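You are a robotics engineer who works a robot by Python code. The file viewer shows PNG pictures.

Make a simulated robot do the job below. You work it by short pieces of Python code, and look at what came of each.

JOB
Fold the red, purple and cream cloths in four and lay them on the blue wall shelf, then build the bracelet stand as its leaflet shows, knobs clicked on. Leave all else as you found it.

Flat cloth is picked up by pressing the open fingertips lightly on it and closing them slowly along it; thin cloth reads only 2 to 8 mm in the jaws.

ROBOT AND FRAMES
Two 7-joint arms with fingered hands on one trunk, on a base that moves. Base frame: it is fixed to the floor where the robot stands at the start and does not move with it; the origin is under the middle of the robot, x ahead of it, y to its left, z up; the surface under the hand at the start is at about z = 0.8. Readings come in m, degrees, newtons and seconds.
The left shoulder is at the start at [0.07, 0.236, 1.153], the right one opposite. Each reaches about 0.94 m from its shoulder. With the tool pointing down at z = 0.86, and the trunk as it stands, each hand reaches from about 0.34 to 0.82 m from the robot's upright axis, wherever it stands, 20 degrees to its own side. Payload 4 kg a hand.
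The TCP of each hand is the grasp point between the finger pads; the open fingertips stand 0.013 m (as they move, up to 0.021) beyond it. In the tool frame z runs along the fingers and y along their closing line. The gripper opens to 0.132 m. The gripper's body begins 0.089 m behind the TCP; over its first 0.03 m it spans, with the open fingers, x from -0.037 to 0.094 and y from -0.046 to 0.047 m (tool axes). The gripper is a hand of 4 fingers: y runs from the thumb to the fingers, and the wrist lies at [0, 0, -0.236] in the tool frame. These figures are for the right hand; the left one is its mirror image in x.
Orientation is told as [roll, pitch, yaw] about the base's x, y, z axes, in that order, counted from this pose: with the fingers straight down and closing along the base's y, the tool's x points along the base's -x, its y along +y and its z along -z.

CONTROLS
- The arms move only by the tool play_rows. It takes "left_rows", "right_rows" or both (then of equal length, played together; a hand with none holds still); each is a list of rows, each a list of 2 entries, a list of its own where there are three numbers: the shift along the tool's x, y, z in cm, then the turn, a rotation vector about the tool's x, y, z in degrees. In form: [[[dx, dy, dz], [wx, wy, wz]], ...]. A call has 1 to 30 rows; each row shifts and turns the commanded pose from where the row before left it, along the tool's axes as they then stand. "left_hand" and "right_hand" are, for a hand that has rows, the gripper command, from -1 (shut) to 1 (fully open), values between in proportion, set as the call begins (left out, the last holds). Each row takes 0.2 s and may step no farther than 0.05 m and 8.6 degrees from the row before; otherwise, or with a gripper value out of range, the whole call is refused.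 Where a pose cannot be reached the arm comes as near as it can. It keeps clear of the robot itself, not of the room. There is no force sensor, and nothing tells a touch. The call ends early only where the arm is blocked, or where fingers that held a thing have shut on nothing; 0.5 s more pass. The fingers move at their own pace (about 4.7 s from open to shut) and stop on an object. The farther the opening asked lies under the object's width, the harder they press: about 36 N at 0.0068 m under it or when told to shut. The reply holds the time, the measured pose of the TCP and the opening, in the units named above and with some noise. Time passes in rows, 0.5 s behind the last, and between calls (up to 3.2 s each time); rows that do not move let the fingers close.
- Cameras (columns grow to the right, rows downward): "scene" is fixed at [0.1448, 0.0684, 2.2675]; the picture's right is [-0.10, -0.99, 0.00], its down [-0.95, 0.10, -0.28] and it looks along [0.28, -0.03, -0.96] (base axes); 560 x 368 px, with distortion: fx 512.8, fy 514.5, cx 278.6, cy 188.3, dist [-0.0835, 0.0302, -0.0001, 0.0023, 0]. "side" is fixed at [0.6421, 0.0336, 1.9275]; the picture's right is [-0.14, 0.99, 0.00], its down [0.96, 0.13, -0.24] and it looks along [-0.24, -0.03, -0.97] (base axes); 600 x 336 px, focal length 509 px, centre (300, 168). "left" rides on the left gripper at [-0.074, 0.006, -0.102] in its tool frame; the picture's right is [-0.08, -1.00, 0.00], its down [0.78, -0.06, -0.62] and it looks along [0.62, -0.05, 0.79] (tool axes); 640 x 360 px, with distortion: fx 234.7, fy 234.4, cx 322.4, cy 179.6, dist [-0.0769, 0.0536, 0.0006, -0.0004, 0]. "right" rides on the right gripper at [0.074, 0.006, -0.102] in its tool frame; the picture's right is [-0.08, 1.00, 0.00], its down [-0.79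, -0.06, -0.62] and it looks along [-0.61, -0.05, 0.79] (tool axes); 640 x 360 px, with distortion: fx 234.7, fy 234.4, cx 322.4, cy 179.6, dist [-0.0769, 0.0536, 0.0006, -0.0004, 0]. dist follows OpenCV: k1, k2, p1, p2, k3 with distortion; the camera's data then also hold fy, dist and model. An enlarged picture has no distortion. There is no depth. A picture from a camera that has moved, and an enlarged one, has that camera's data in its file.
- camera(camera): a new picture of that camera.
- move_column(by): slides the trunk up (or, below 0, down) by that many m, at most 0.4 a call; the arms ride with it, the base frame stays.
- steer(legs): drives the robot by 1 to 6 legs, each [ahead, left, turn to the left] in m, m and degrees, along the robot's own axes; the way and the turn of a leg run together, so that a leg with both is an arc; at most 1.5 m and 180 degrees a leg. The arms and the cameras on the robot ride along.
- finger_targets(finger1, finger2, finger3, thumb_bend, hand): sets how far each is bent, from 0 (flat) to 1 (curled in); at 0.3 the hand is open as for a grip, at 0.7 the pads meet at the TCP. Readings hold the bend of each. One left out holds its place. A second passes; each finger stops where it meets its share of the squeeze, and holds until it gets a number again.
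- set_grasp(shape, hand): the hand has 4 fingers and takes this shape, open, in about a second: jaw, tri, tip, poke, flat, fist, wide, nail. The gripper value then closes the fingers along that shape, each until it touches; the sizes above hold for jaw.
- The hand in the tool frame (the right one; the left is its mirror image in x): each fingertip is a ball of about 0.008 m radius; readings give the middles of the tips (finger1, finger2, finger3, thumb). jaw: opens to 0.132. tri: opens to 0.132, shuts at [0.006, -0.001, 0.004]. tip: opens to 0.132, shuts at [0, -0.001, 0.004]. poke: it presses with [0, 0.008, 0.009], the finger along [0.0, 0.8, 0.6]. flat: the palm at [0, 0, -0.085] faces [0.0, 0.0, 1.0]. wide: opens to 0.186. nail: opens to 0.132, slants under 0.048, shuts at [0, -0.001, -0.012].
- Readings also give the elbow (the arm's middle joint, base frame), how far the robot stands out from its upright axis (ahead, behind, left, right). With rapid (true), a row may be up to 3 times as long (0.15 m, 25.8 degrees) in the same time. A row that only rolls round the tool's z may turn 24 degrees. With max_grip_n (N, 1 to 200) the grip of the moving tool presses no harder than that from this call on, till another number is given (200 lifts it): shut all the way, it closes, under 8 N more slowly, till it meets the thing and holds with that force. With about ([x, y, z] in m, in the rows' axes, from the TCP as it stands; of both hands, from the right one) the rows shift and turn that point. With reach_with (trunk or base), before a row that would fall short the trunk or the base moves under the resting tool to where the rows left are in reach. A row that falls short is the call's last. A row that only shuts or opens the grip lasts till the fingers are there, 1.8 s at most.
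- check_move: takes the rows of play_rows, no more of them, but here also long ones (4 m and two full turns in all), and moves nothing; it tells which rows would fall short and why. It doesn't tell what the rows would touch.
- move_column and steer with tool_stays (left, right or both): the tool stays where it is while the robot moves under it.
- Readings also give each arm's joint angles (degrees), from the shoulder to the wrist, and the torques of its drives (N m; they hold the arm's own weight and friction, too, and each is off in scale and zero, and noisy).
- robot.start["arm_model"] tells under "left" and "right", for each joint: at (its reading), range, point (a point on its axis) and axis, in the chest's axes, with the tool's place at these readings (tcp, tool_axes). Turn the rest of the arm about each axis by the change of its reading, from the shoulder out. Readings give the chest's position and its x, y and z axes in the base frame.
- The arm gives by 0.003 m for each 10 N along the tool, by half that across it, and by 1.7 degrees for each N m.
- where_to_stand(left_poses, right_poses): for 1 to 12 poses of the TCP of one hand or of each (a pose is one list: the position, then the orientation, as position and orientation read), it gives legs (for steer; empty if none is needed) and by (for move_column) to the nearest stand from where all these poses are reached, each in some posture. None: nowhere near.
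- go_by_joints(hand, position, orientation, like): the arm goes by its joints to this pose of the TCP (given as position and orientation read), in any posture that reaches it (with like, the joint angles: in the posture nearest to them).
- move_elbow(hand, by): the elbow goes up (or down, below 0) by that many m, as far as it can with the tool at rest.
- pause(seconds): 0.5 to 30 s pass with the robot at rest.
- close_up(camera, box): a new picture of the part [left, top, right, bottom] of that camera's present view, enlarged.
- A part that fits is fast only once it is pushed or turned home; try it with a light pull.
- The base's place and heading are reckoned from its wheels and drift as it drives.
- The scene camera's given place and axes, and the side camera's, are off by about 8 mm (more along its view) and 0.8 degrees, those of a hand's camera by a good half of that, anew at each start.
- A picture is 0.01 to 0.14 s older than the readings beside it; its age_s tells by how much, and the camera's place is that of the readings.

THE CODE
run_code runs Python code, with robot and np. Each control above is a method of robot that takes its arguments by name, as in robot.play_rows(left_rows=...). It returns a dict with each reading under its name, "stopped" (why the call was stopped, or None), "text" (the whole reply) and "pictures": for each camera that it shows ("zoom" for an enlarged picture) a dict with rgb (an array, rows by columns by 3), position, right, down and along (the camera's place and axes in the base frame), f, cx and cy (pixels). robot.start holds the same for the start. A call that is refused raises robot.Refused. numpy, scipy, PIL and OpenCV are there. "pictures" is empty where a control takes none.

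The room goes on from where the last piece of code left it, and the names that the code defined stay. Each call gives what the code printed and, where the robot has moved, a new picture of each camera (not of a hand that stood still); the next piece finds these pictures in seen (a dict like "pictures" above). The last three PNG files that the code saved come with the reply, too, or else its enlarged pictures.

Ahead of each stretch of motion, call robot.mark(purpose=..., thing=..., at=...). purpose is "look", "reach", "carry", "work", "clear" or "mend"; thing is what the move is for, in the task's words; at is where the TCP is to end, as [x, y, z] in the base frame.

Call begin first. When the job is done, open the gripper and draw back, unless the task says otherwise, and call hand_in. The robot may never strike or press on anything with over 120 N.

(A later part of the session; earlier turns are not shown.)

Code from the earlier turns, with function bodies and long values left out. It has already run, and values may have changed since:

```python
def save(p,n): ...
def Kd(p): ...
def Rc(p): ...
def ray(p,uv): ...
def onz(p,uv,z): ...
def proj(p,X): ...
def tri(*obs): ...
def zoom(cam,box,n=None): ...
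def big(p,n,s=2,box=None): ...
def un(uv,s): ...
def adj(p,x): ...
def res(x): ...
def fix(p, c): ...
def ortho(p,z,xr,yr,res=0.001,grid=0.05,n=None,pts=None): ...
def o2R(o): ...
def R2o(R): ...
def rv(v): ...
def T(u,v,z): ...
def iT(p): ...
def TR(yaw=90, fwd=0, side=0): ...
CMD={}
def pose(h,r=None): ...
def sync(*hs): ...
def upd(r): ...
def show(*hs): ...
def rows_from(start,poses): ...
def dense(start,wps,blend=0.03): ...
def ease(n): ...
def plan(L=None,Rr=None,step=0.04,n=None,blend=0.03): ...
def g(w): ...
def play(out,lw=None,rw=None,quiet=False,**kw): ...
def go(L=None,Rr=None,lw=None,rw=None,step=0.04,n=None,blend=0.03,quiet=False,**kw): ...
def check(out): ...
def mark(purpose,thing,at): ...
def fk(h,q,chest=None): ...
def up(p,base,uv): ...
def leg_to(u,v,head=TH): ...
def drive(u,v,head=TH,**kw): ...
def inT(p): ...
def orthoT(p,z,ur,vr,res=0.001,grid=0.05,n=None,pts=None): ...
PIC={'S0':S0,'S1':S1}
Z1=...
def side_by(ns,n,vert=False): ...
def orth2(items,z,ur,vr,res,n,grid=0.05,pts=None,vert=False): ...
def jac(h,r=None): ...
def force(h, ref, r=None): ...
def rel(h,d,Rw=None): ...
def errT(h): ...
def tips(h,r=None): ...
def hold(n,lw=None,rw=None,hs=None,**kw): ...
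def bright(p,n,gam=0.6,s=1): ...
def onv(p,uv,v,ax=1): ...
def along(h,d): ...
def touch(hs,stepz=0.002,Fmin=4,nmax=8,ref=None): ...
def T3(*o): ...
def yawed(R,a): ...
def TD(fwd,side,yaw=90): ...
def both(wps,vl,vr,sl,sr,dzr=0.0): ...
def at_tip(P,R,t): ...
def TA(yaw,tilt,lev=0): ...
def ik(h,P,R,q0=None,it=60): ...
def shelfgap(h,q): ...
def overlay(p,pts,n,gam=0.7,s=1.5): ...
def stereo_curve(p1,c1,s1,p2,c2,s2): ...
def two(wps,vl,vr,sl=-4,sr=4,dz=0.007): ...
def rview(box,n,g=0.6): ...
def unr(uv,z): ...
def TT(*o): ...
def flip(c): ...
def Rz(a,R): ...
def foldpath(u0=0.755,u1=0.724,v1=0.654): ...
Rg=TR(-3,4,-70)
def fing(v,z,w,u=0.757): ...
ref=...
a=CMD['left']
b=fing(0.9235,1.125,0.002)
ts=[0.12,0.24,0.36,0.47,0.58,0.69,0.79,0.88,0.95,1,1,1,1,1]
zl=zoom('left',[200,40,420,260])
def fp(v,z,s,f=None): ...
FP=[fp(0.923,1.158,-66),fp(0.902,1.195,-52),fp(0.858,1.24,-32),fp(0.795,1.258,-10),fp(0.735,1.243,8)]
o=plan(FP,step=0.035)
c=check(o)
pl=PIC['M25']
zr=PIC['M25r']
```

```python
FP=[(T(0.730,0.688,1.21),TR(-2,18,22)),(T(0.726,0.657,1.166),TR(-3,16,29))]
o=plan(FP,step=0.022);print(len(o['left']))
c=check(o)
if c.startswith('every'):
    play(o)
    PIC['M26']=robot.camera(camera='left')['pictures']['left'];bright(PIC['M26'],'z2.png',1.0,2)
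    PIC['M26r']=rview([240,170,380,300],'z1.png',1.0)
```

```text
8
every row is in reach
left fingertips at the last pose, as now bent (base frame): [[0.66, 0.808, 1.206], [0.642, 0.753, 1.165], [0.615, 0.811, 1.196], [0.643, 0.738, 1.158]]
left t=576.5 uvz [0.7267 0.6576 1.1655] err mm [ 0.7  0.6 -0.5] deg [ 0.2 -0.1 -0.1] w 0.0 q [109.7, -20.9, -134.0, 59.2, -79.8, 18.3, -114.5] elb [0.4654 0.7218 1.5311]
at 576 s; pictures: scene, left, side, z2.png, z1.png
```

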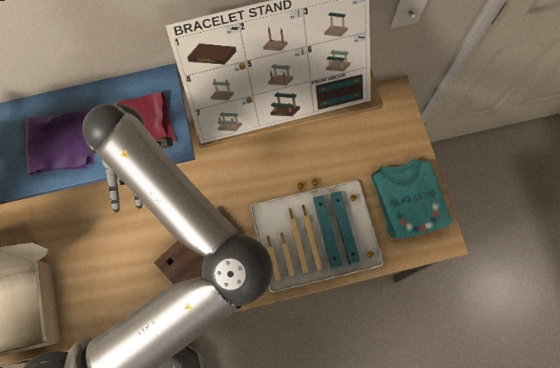

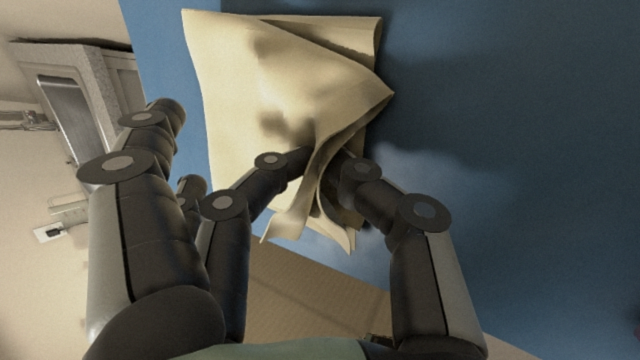

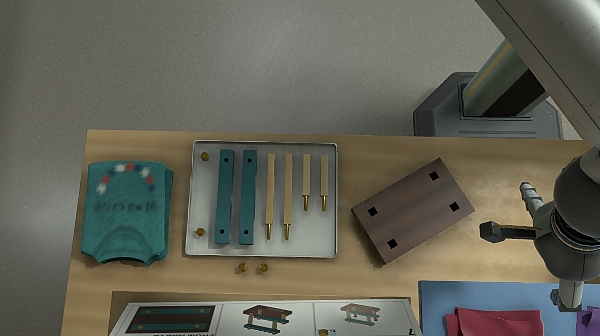

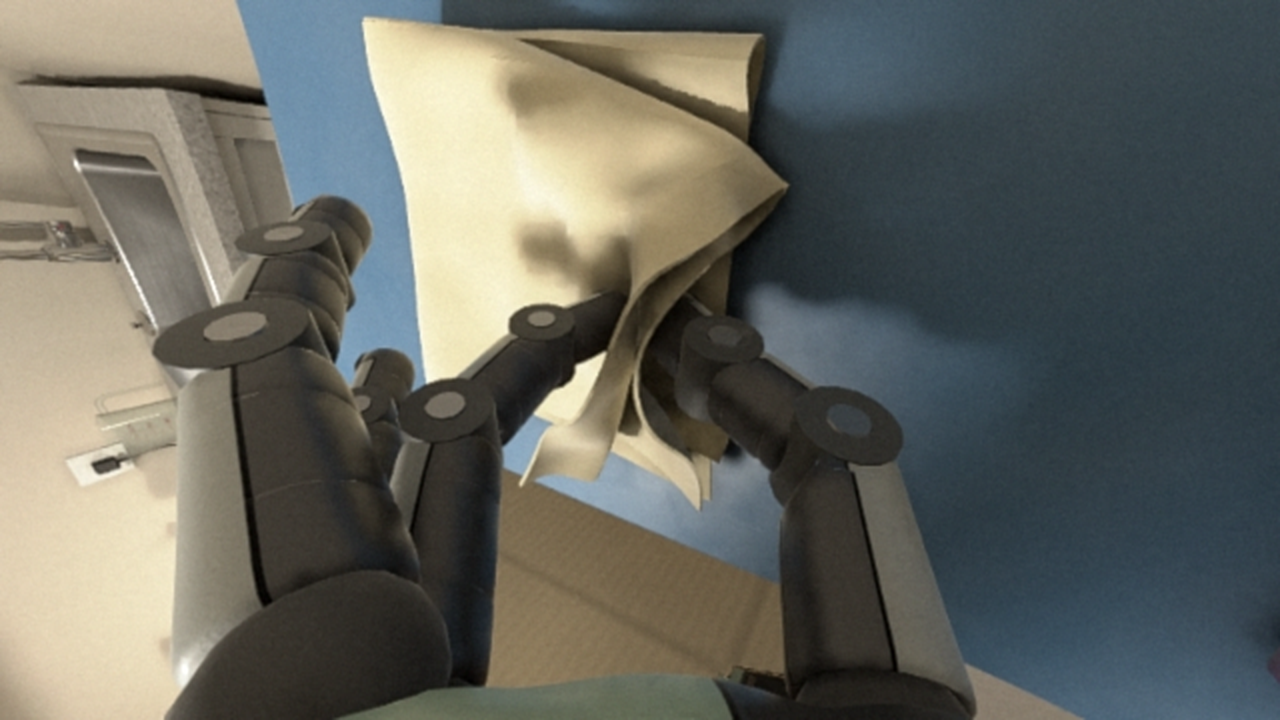

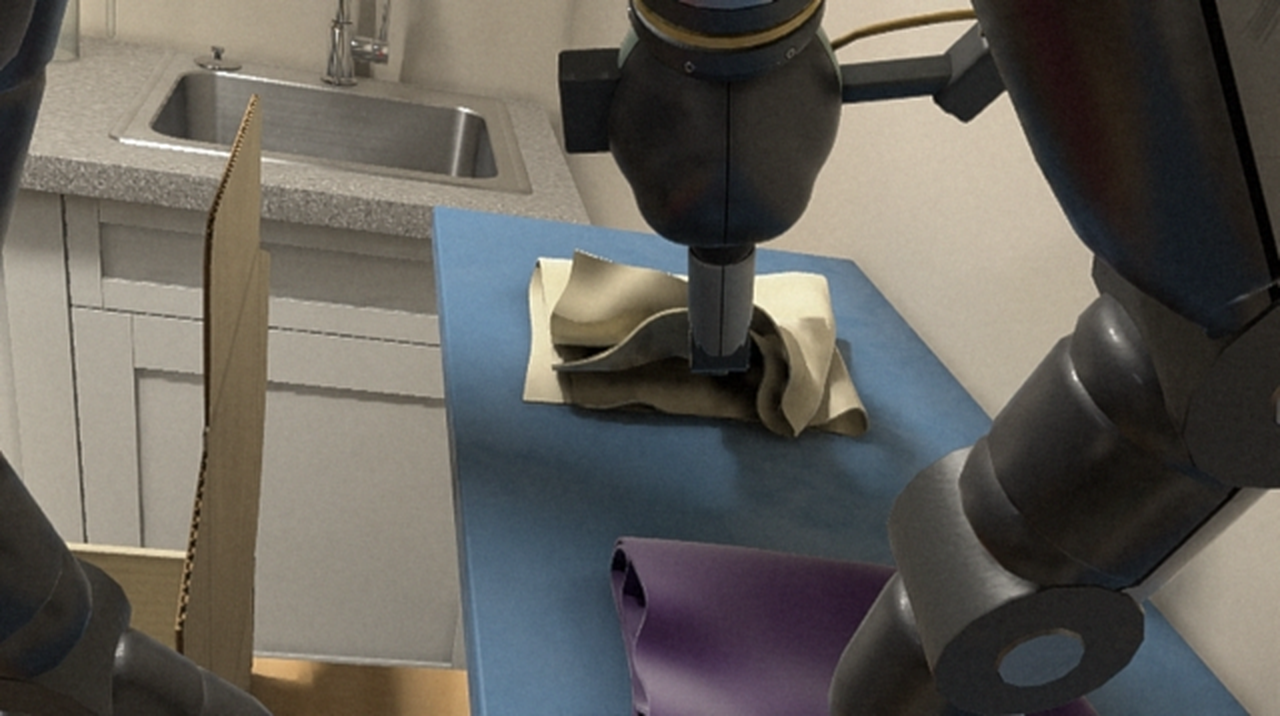

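```python
Rn=CMD['left'][1]@rv([0,0,-20])
print(R2o(CMD['left'][1]),R2o(Rn))
o=plan([(T(0.728,0.656,1.162),Rn)],step=0.035)
c=check(o)
if c.startswith('every'):
    play(o)
    bright(robot.camera(camera='left')['pictures']['left'],'z2.png',1.0,2)
    rview([240,170,380,300],'z1.png',1.0)
```

```text
[ 30.5773 -12.4375  -3.5754] [ 25.0615 -21.8568  14.9222]
every row is in reach
left fingertips at the last pose, as now bent (base frame): [[0.635, 0.812, 1.198], [0.641, 0.752, 1.16], [0.594, 0.801, 1.181], [0.647, 0.737, 1.154]]
left t=578.0 uvz [0.7283 0.6561 1.1612] err mm [ 0.3  0.1 -0.8] deg [ 0.2 -0.1  0. ] w 0.0 q [107.5, -20.3, -131.3, 56.8, -82.2, 15.1, -96.4] elb [0.4691 0.7242 1.5201]
at 578 s; pictures: scene, left, side, z2.png, z1.png
```

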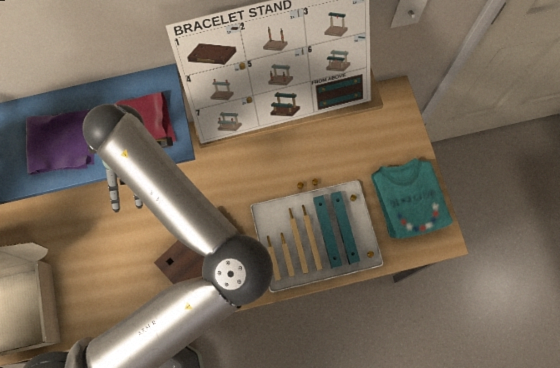

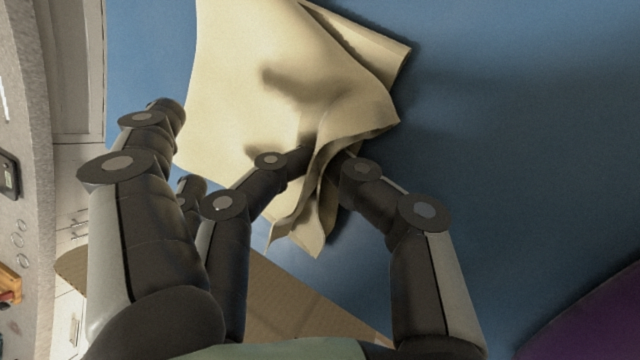

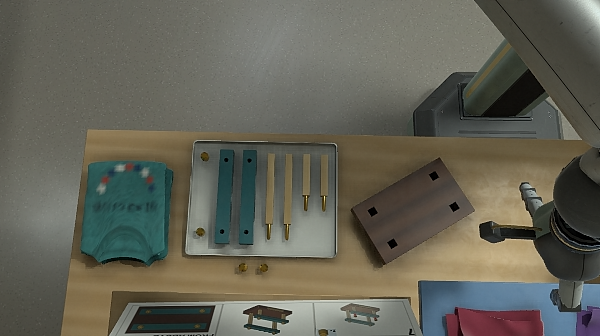

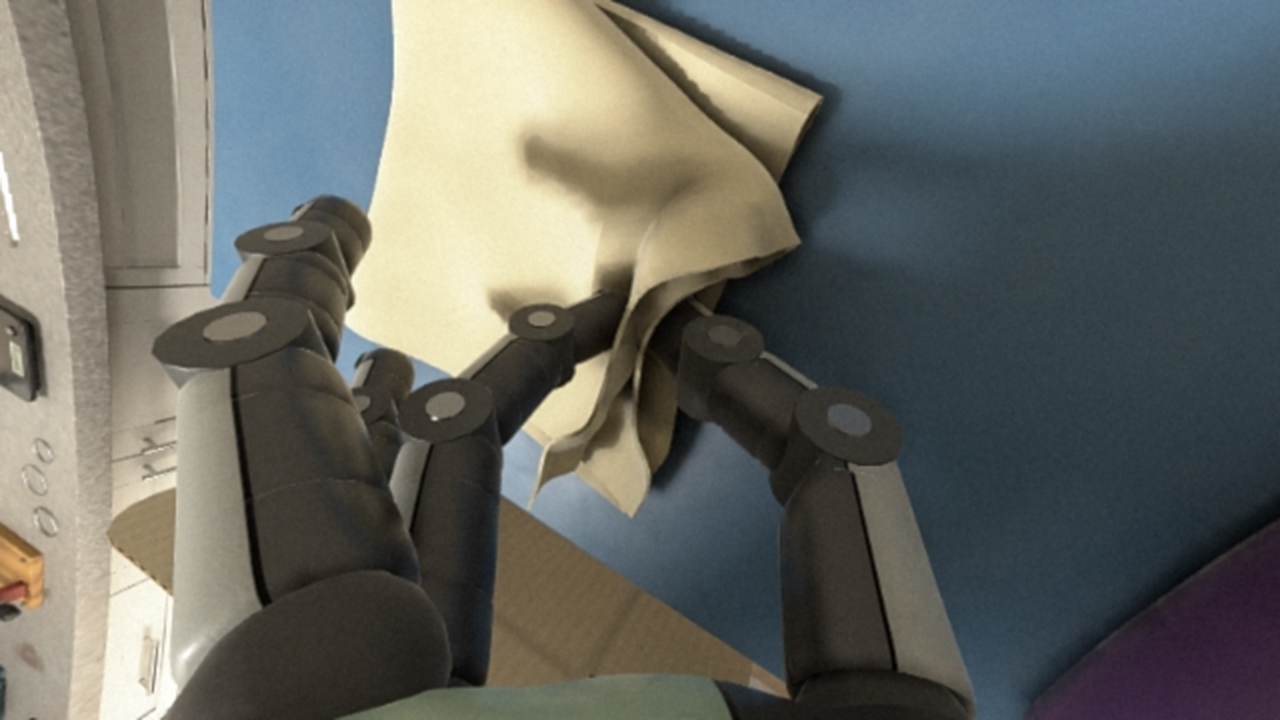

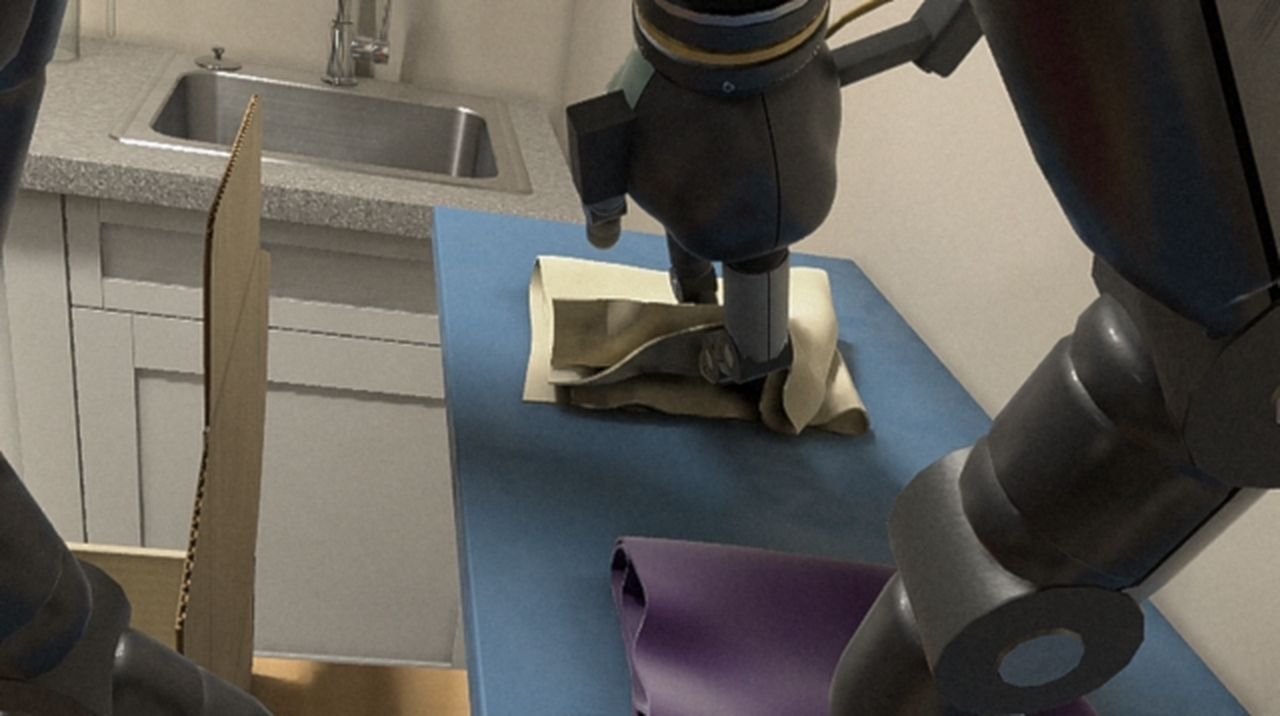

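```python
mark('clear','cream cloth',T(0.728,0.64,1.2))
hold(6,lw=0.03)
bright(robot.camera(camera='left')['pictures']['left'],'z2.png',1.0,2)
rview([240,170,380,300],'z1.png',1.0);print(tips('left'))
```

```text
left t=580.0 uvz [0.7285 0.6563 1.1617] err mm [ 0.5  0.3 -0.3] deg [ 0.1 -0.  -0.1] w 0.0305 q [107.5, -20.3, -131.3, 56.8, -82.2, 15.2, -96.5] elb [0.4688 0.7243 1.5209]
[[0.7174 0.7426 1.2203]
 [0.7239 0.6792 1.1662]
 [0.6752 0.7376 1.2036]
 [0.736  0.6367 1.1499]]
at 580 s; pictures: scene, left, side, z2.png, z1.png
```

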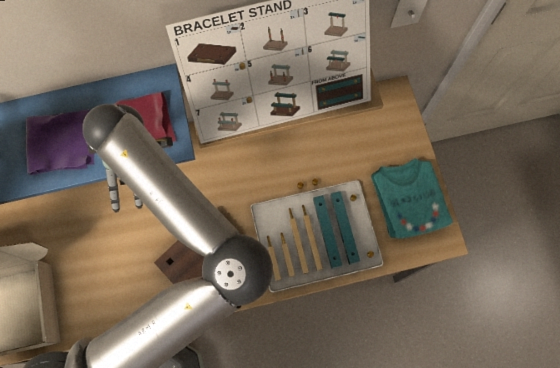

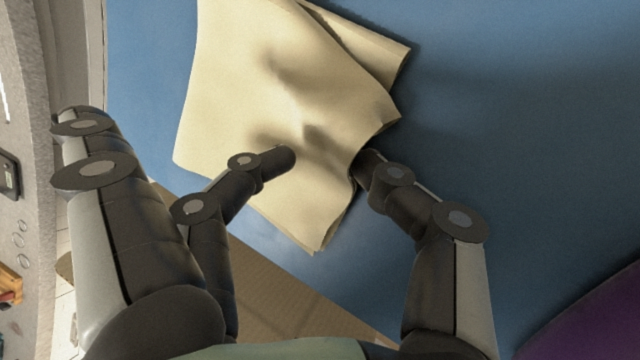

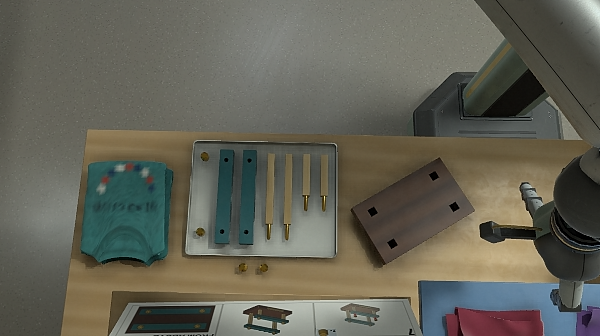

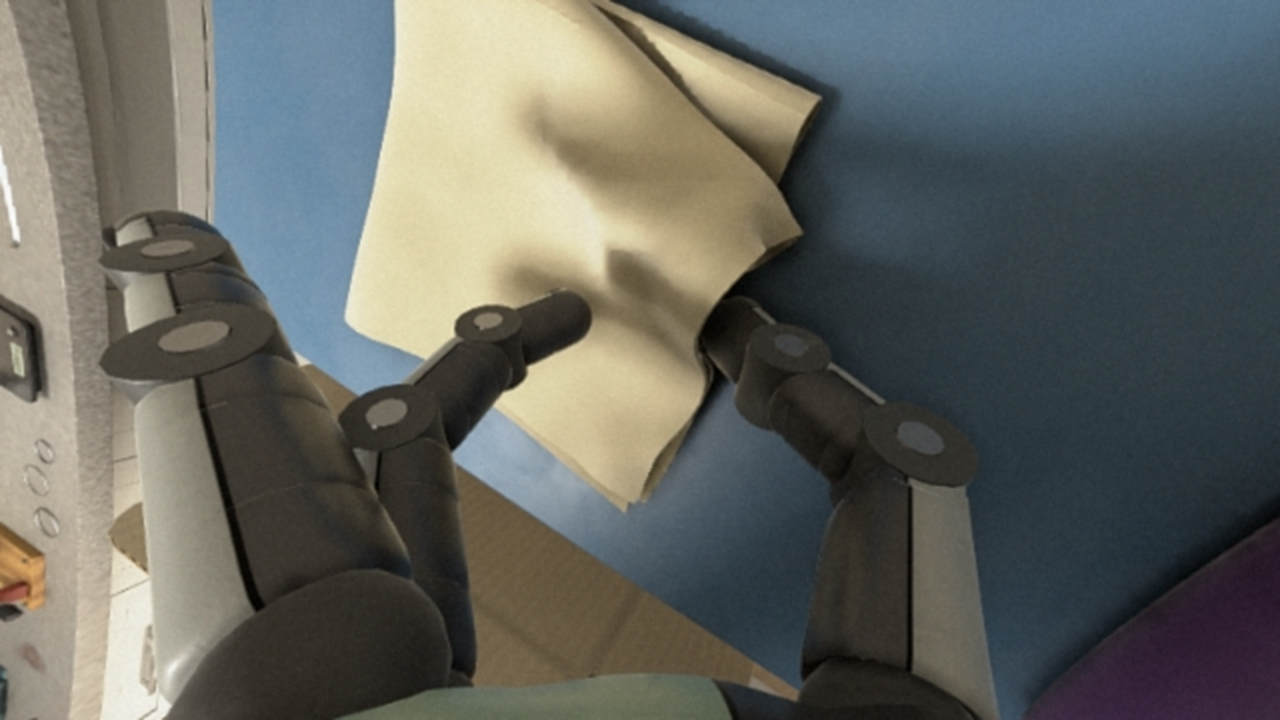

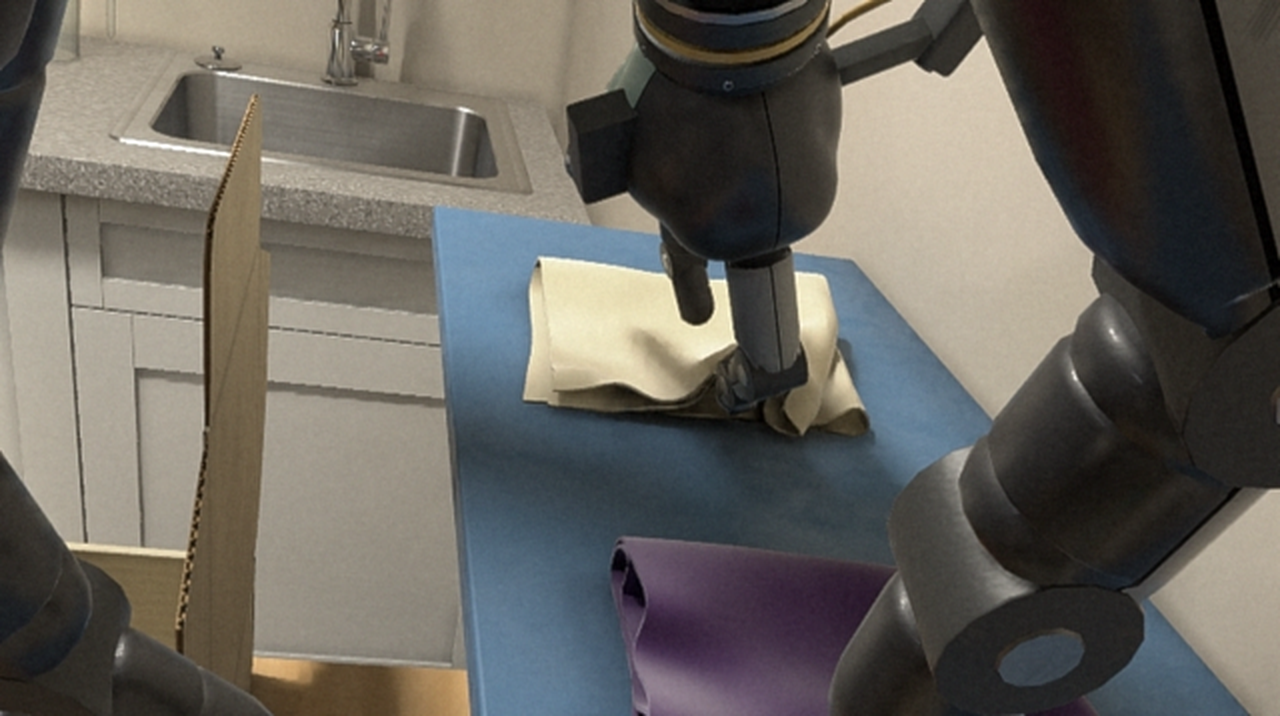

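```python
th=(0,-0.025,0.003);R1=CMD['left'][1];R2=TR(10,22,24)
L=[at_tip((0.745,0.648,1.151),R1,th),at_tip((0.768,0.650,1.156),R2,th),at_tip((0.787,0.645,1.156),R2,th)]
o=plan(L,step=0.014,blend=0.01);print(len(o['left']))
c=check(o)
if c.startswith('every'):
    mark('work','cream cloth',L[-1][0])
    play(o)
    bright(robot.camera(camera='left')['pictures']['left'],'z2.png',1.0,2)
    rview([240,170,380,300],'z1.png',1.0);print(tips('left'))
```

```text
8
every row is in reach
left fingertips at the last pose, as now bent (base frame): [[0.685, 0.847, 1.221], [0.691, 0.781, 1.17], [0.643, 0.843, 1.203], [0.703, 0.738, 1.156]]
left t=582.1 uvz [0.7824 0.6677 1.1665] err mm [ 0.6  0.7 -0.6] deg [ 0.3  0.  -0.1] w 0.0305 q [108.2, -15.8, -132.8, 57.2, -73.5, 11.1, -104.2] elb [0.478  0.7503 1.5269]
[[0.7822 0.7573 1.221 ]
 [0.7811 0.6912 1.1699]
 [0.7404 0.7579 1.2026]
 [0.7873 0.6467 1.1559]]
at 582 s; pictures: scene, left, side, z2.png, z1.png
```

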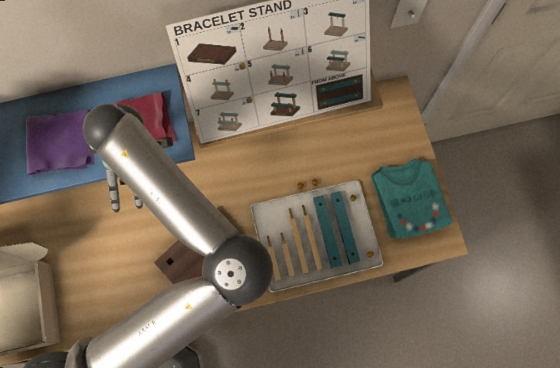

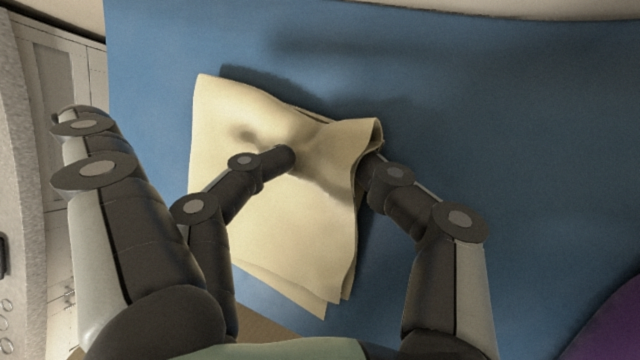

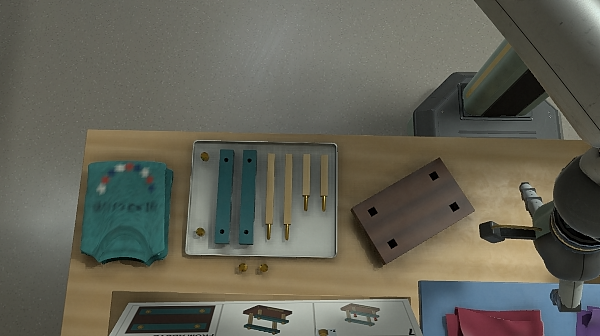

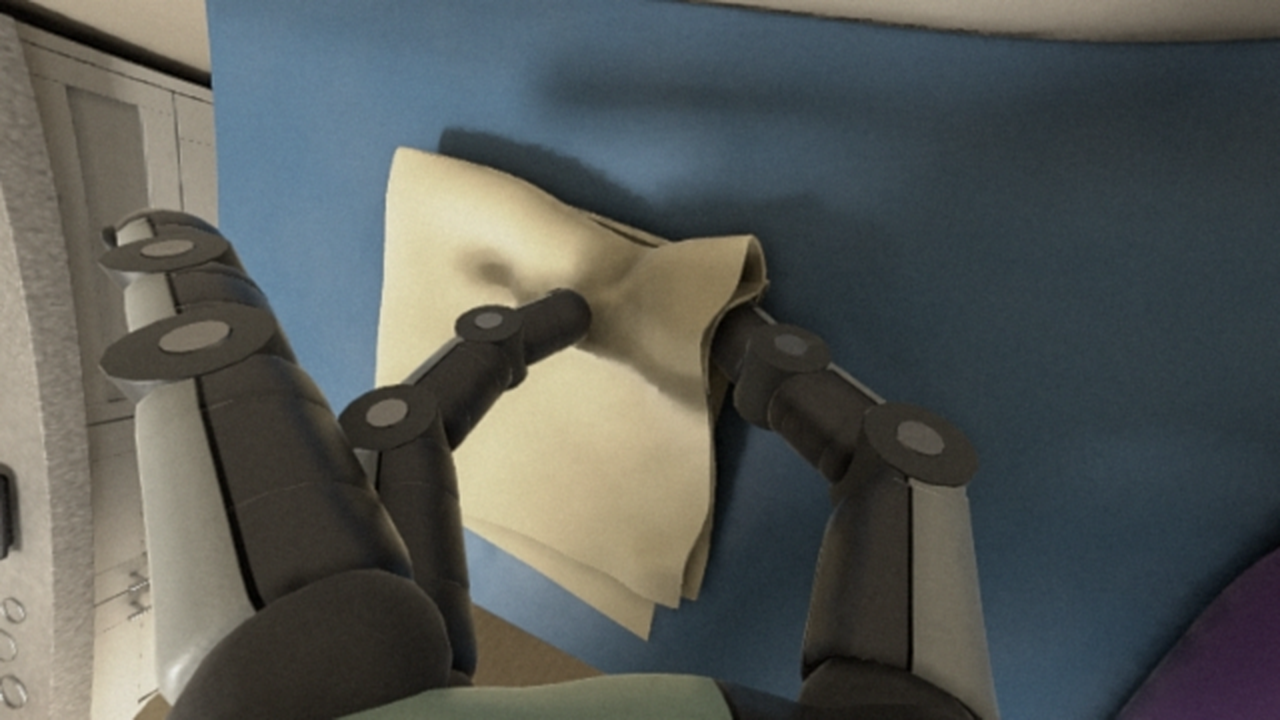

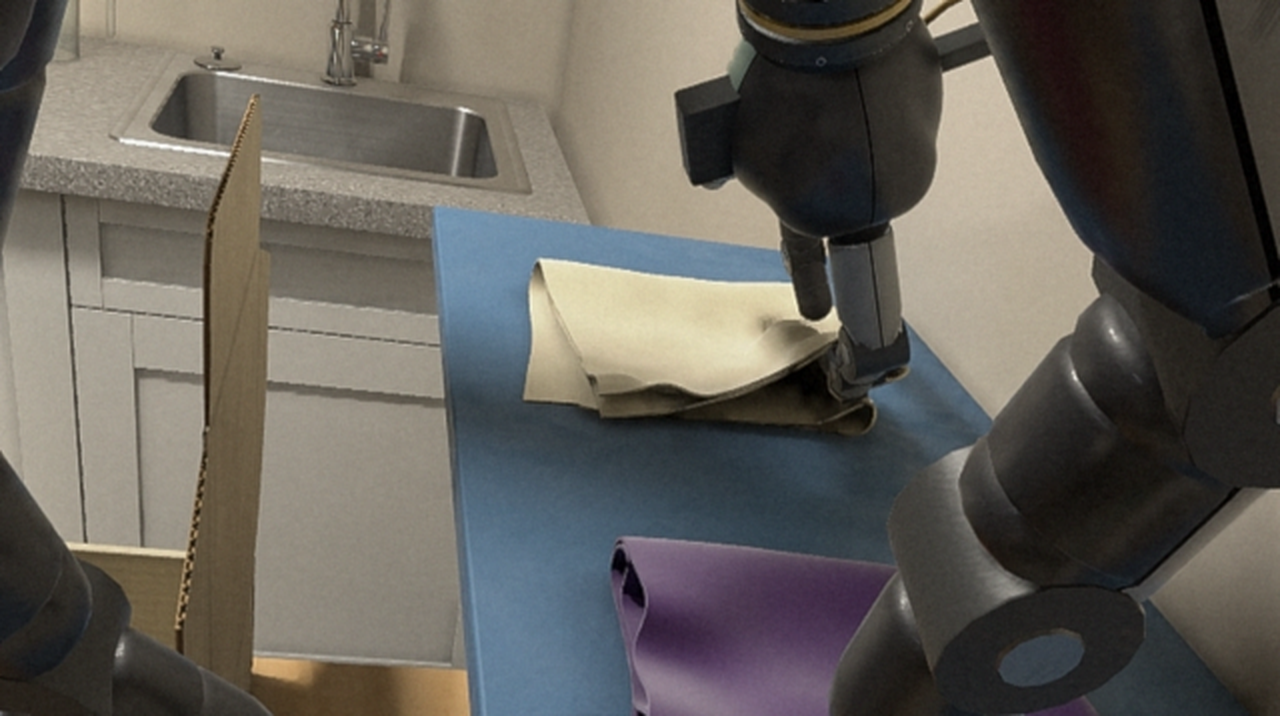

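```python
R3=TR(10,22,14)
L=[at_tip((0.781,0.622,1.153),TR(10,22,20),th),at_tip((0.775,0.608,1.175),R3,th),(T(0.745,0.64,1.25),TR(5,18,5))]
o=plan(L,step=0.022,blend=0.012);print(len(o['left']))
c=check(o)
if c.startswith('every'):
    mark('clear','cream cloth',L[-1][0])
    play(o,lw=0.06)
    PIC['M27']=robot.camera(camera='left')['pictures']['left'];bright(PIC['M27'],'z2.png',1.0,2)
    PIC['M27r']=rview([250,190,370,280],'z1.png',1.0)
```

```text
8
every row is in reach
left fingertips at the last pose, as now bent (base frame): [[0.66, 0.829, 1.274], [0.659, 0.75, 1.246], [0.616, 0.822, 1.26], [0.668, 0.704, 1.245]]
left t=584.2 uvz [0.7461 0.6409 1.2498] err mm [ 1.1  0.9 -0.2] deg [0.1 0.  0. ] w 0.0591 q [118.5, 0.4, -118.0, 74.5, -70.2, 15.8, -102.6] elb [0.4719 0.8417 1.5981]
at 584 s; pictures: scene, left, side, z2.png, z1.png
```

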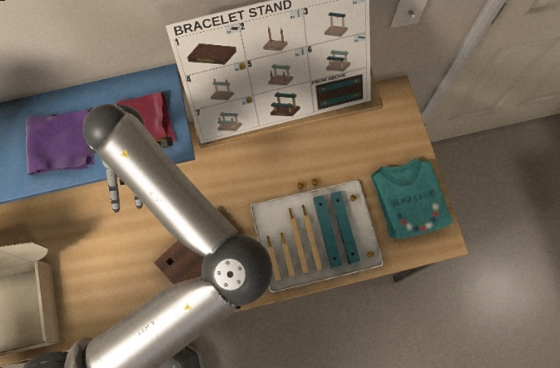

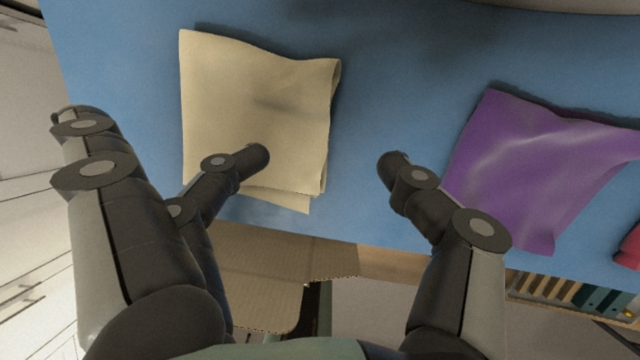

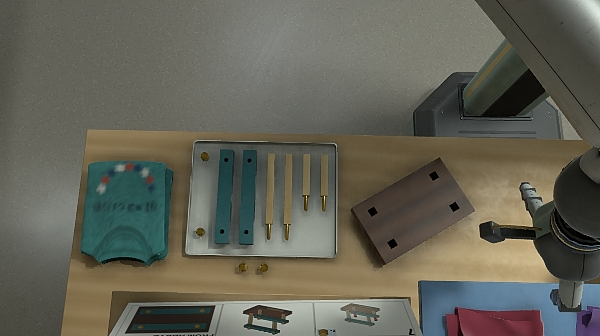

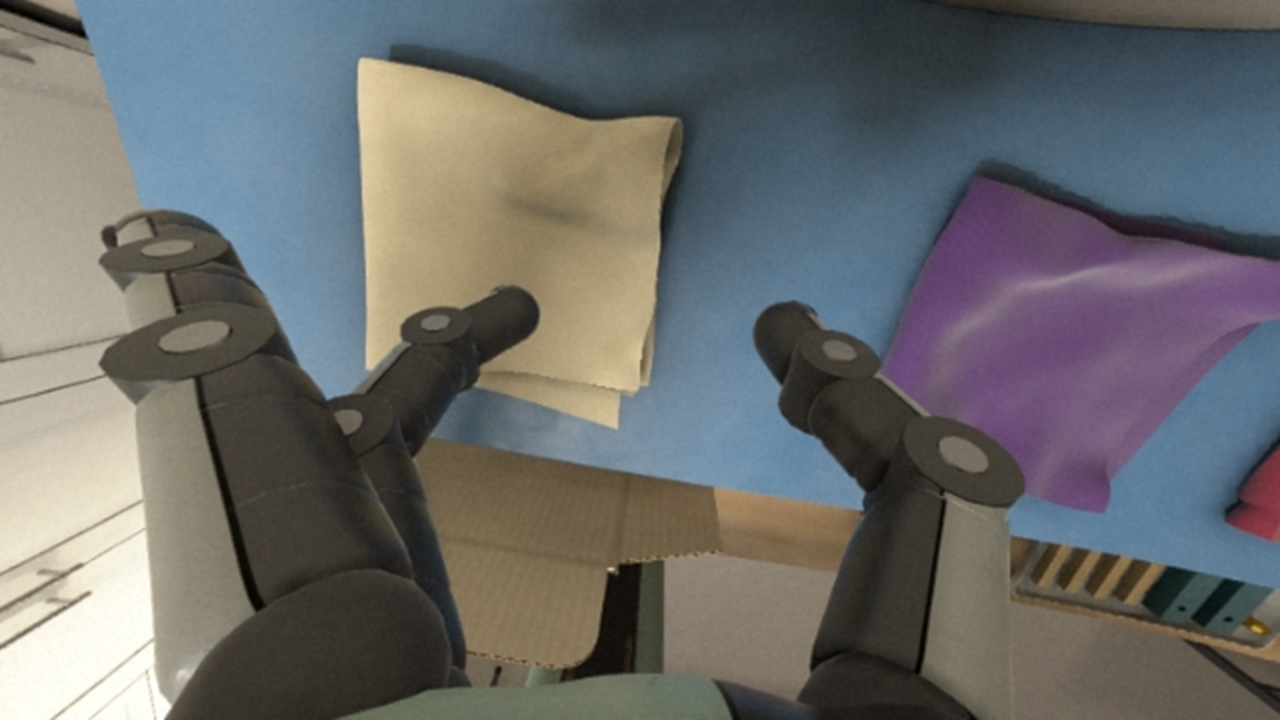

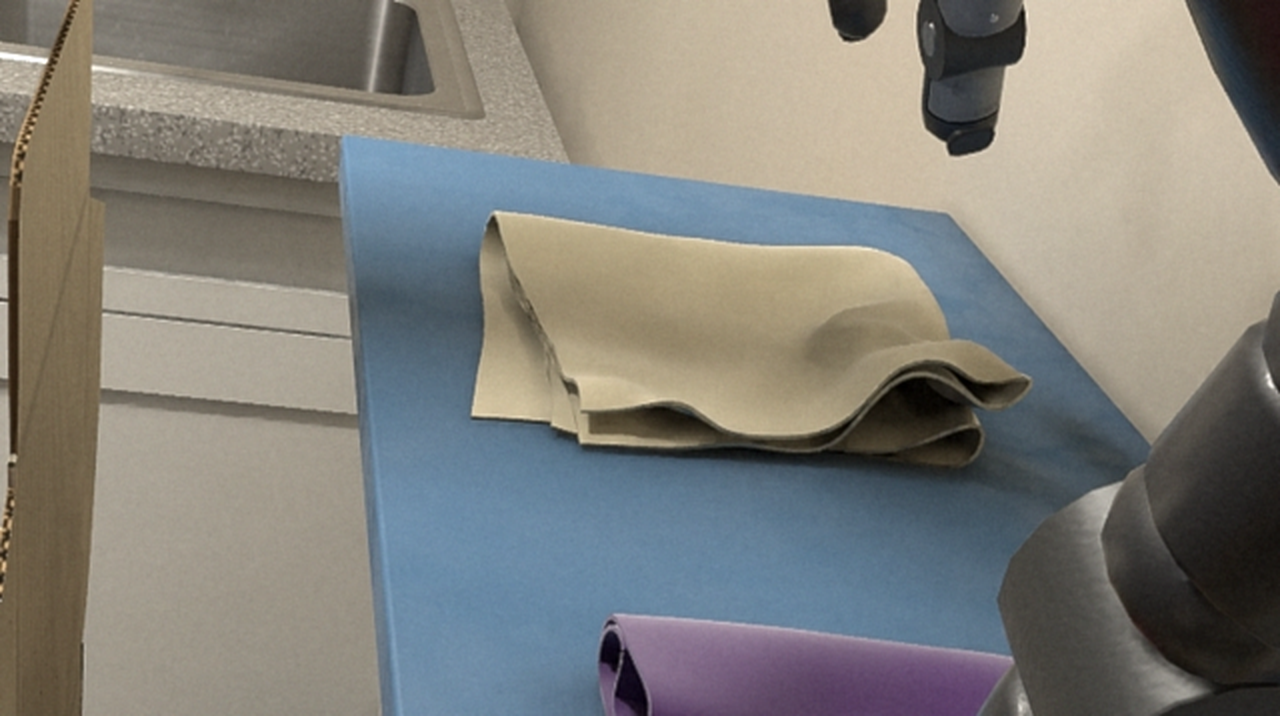

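```python
za=zoom('scene',[165,0,275,75]);bright(za,'z1.png',0.9,1.8)
zb=zoom('scene',[265,0,380,70]);bright(zb,'z2.png',0.9,1.8)
zc=zoom('scene',[185,55,375,145]);bright(zc,'z3.png',0.9,2)
```

```text
at 584 s; pictures: z1.png, z2.png, z3.png
```

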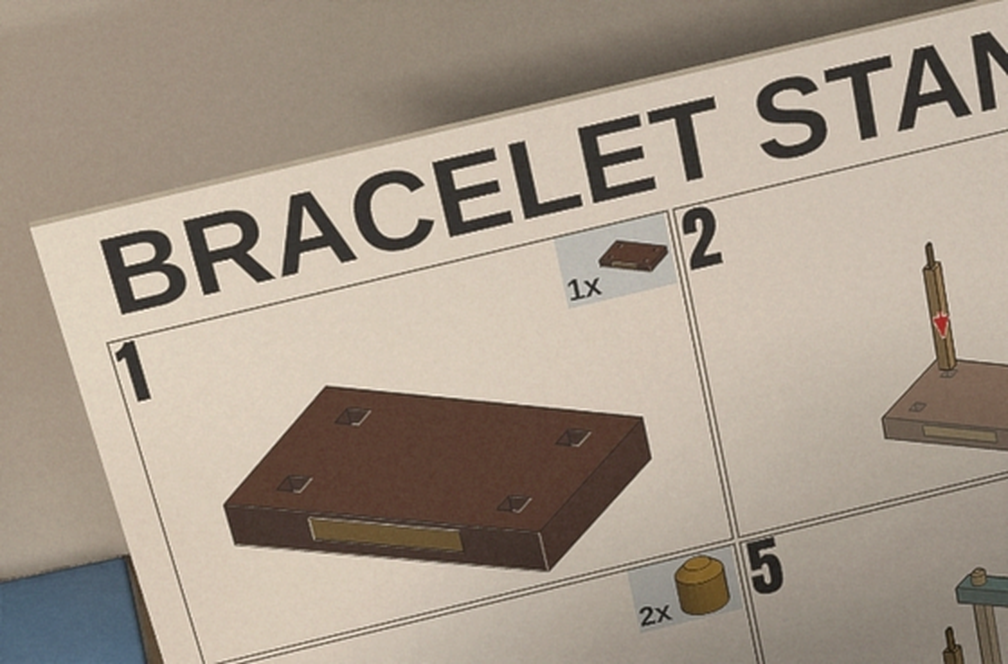

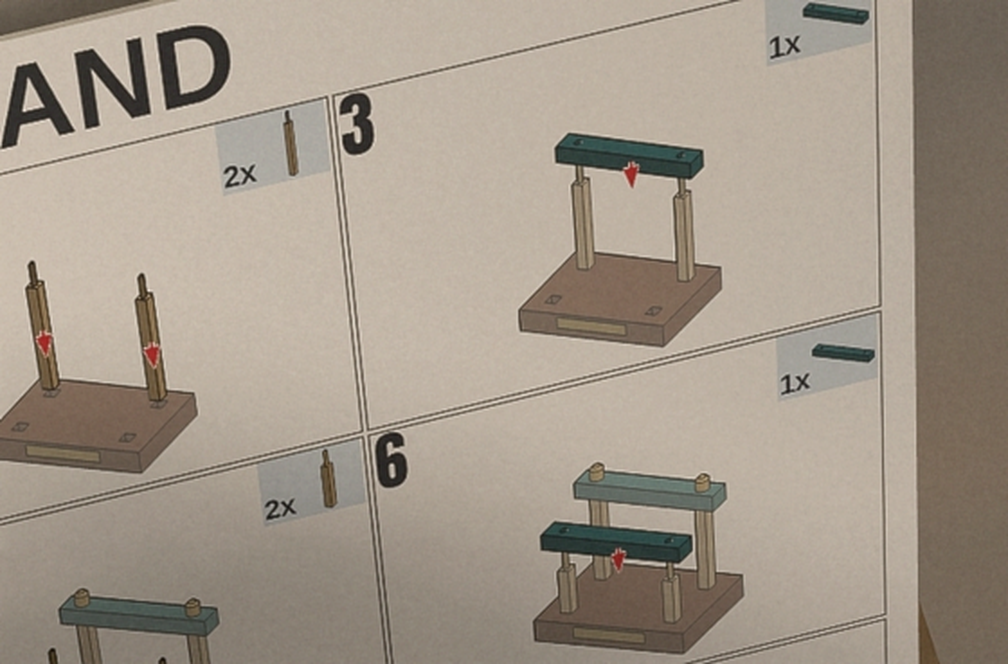

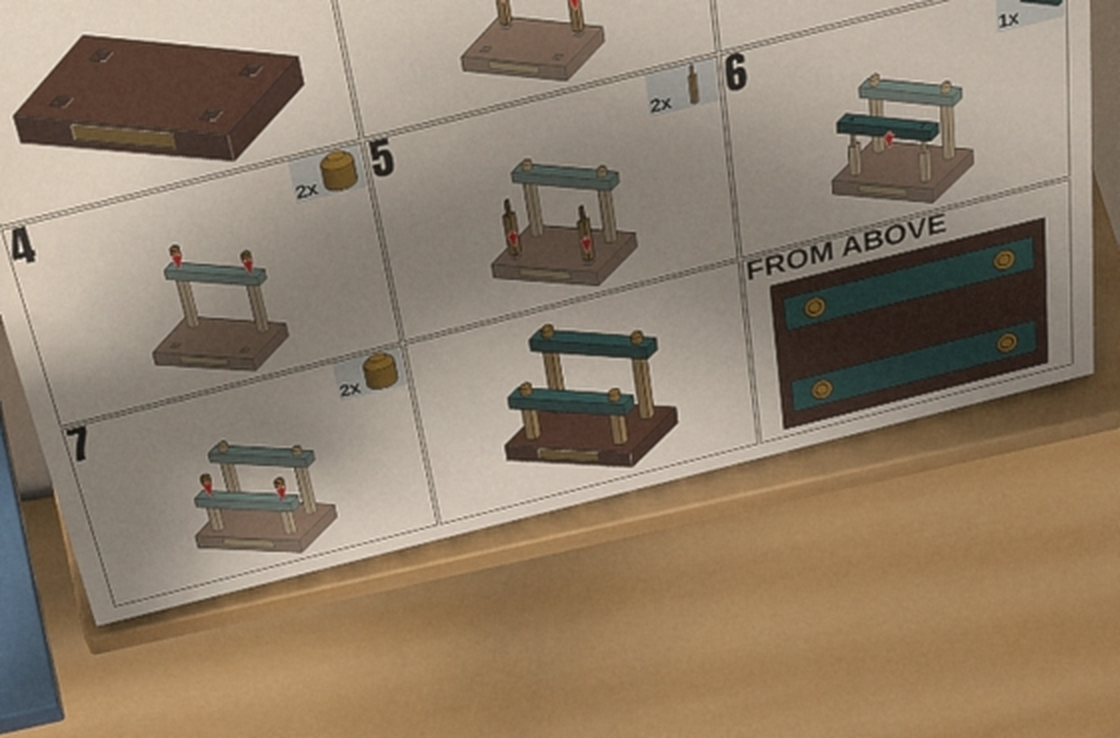

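```python
S={}
S['tray']=zoom('side',[180,135,345,280]);bright(S['tray'],'z1.png',0.9,2)
S['board']=zoom('side',[340,150,485,275]);bright(S['board'],'z2.png',0.7,2)
S['posts']=zoom('side',[255,145,345,245]);bright(S['posts'],'z3.png',0.9,2)
print({k:(v['rgb'].shape,v['f']) for k,v in S.items()}); print(list(Z1.keys()),list(PIC.keys()))
```

```text
{'tray': ((336, 600, 3), 1179.6), 'board': ((336, 600, 3), 1368.3), 'posts': ((336, 600, 3), 1710.4)}
['tray', 'board', 'purple', 'cream', 'traysc'] ['S0', 'S1', 'S2', 'S3', 'S4', 'S6', 'P1', 'C0', 'C0z', 'H1', 'H2', 'H3', 'H4', 'H5', 'H6', 'M1', 'M2', 'M3', 'M3z', 'M3zz', 'M4z', 'M4l', 'M4lz', 'M5z', 'M5l', 'M6', 'M6z', 'M6zz', 'M7', 'M7z', 'M8', 'M8z', 'M9z', 'M10', 'M10z', 'M10l', 'M10lz', 'M10zz', 'M11', 'M11z', 'M11l', 'M12', 'M12z', 'M12l', 'M12lz', 'M13l', 'M13', 'M14l', 'M14', 'M14r', 'M14lz', 'M15l', 'M15', 'M15r', 'M16', 'M16r', 'M17', 'M17r', 'M18', 'M18r', 'M19', 'M19r', 'M20', 'M20r', 'M21', 'M21r', 'M22', 'M22r', 'M23', 'M23r', 'M24z', 'M25', 'M25r', 'M26', 'M26r', 'M27', 'M27r']
at 584 s; pictures: z1.png, z2.png, z3.png
```

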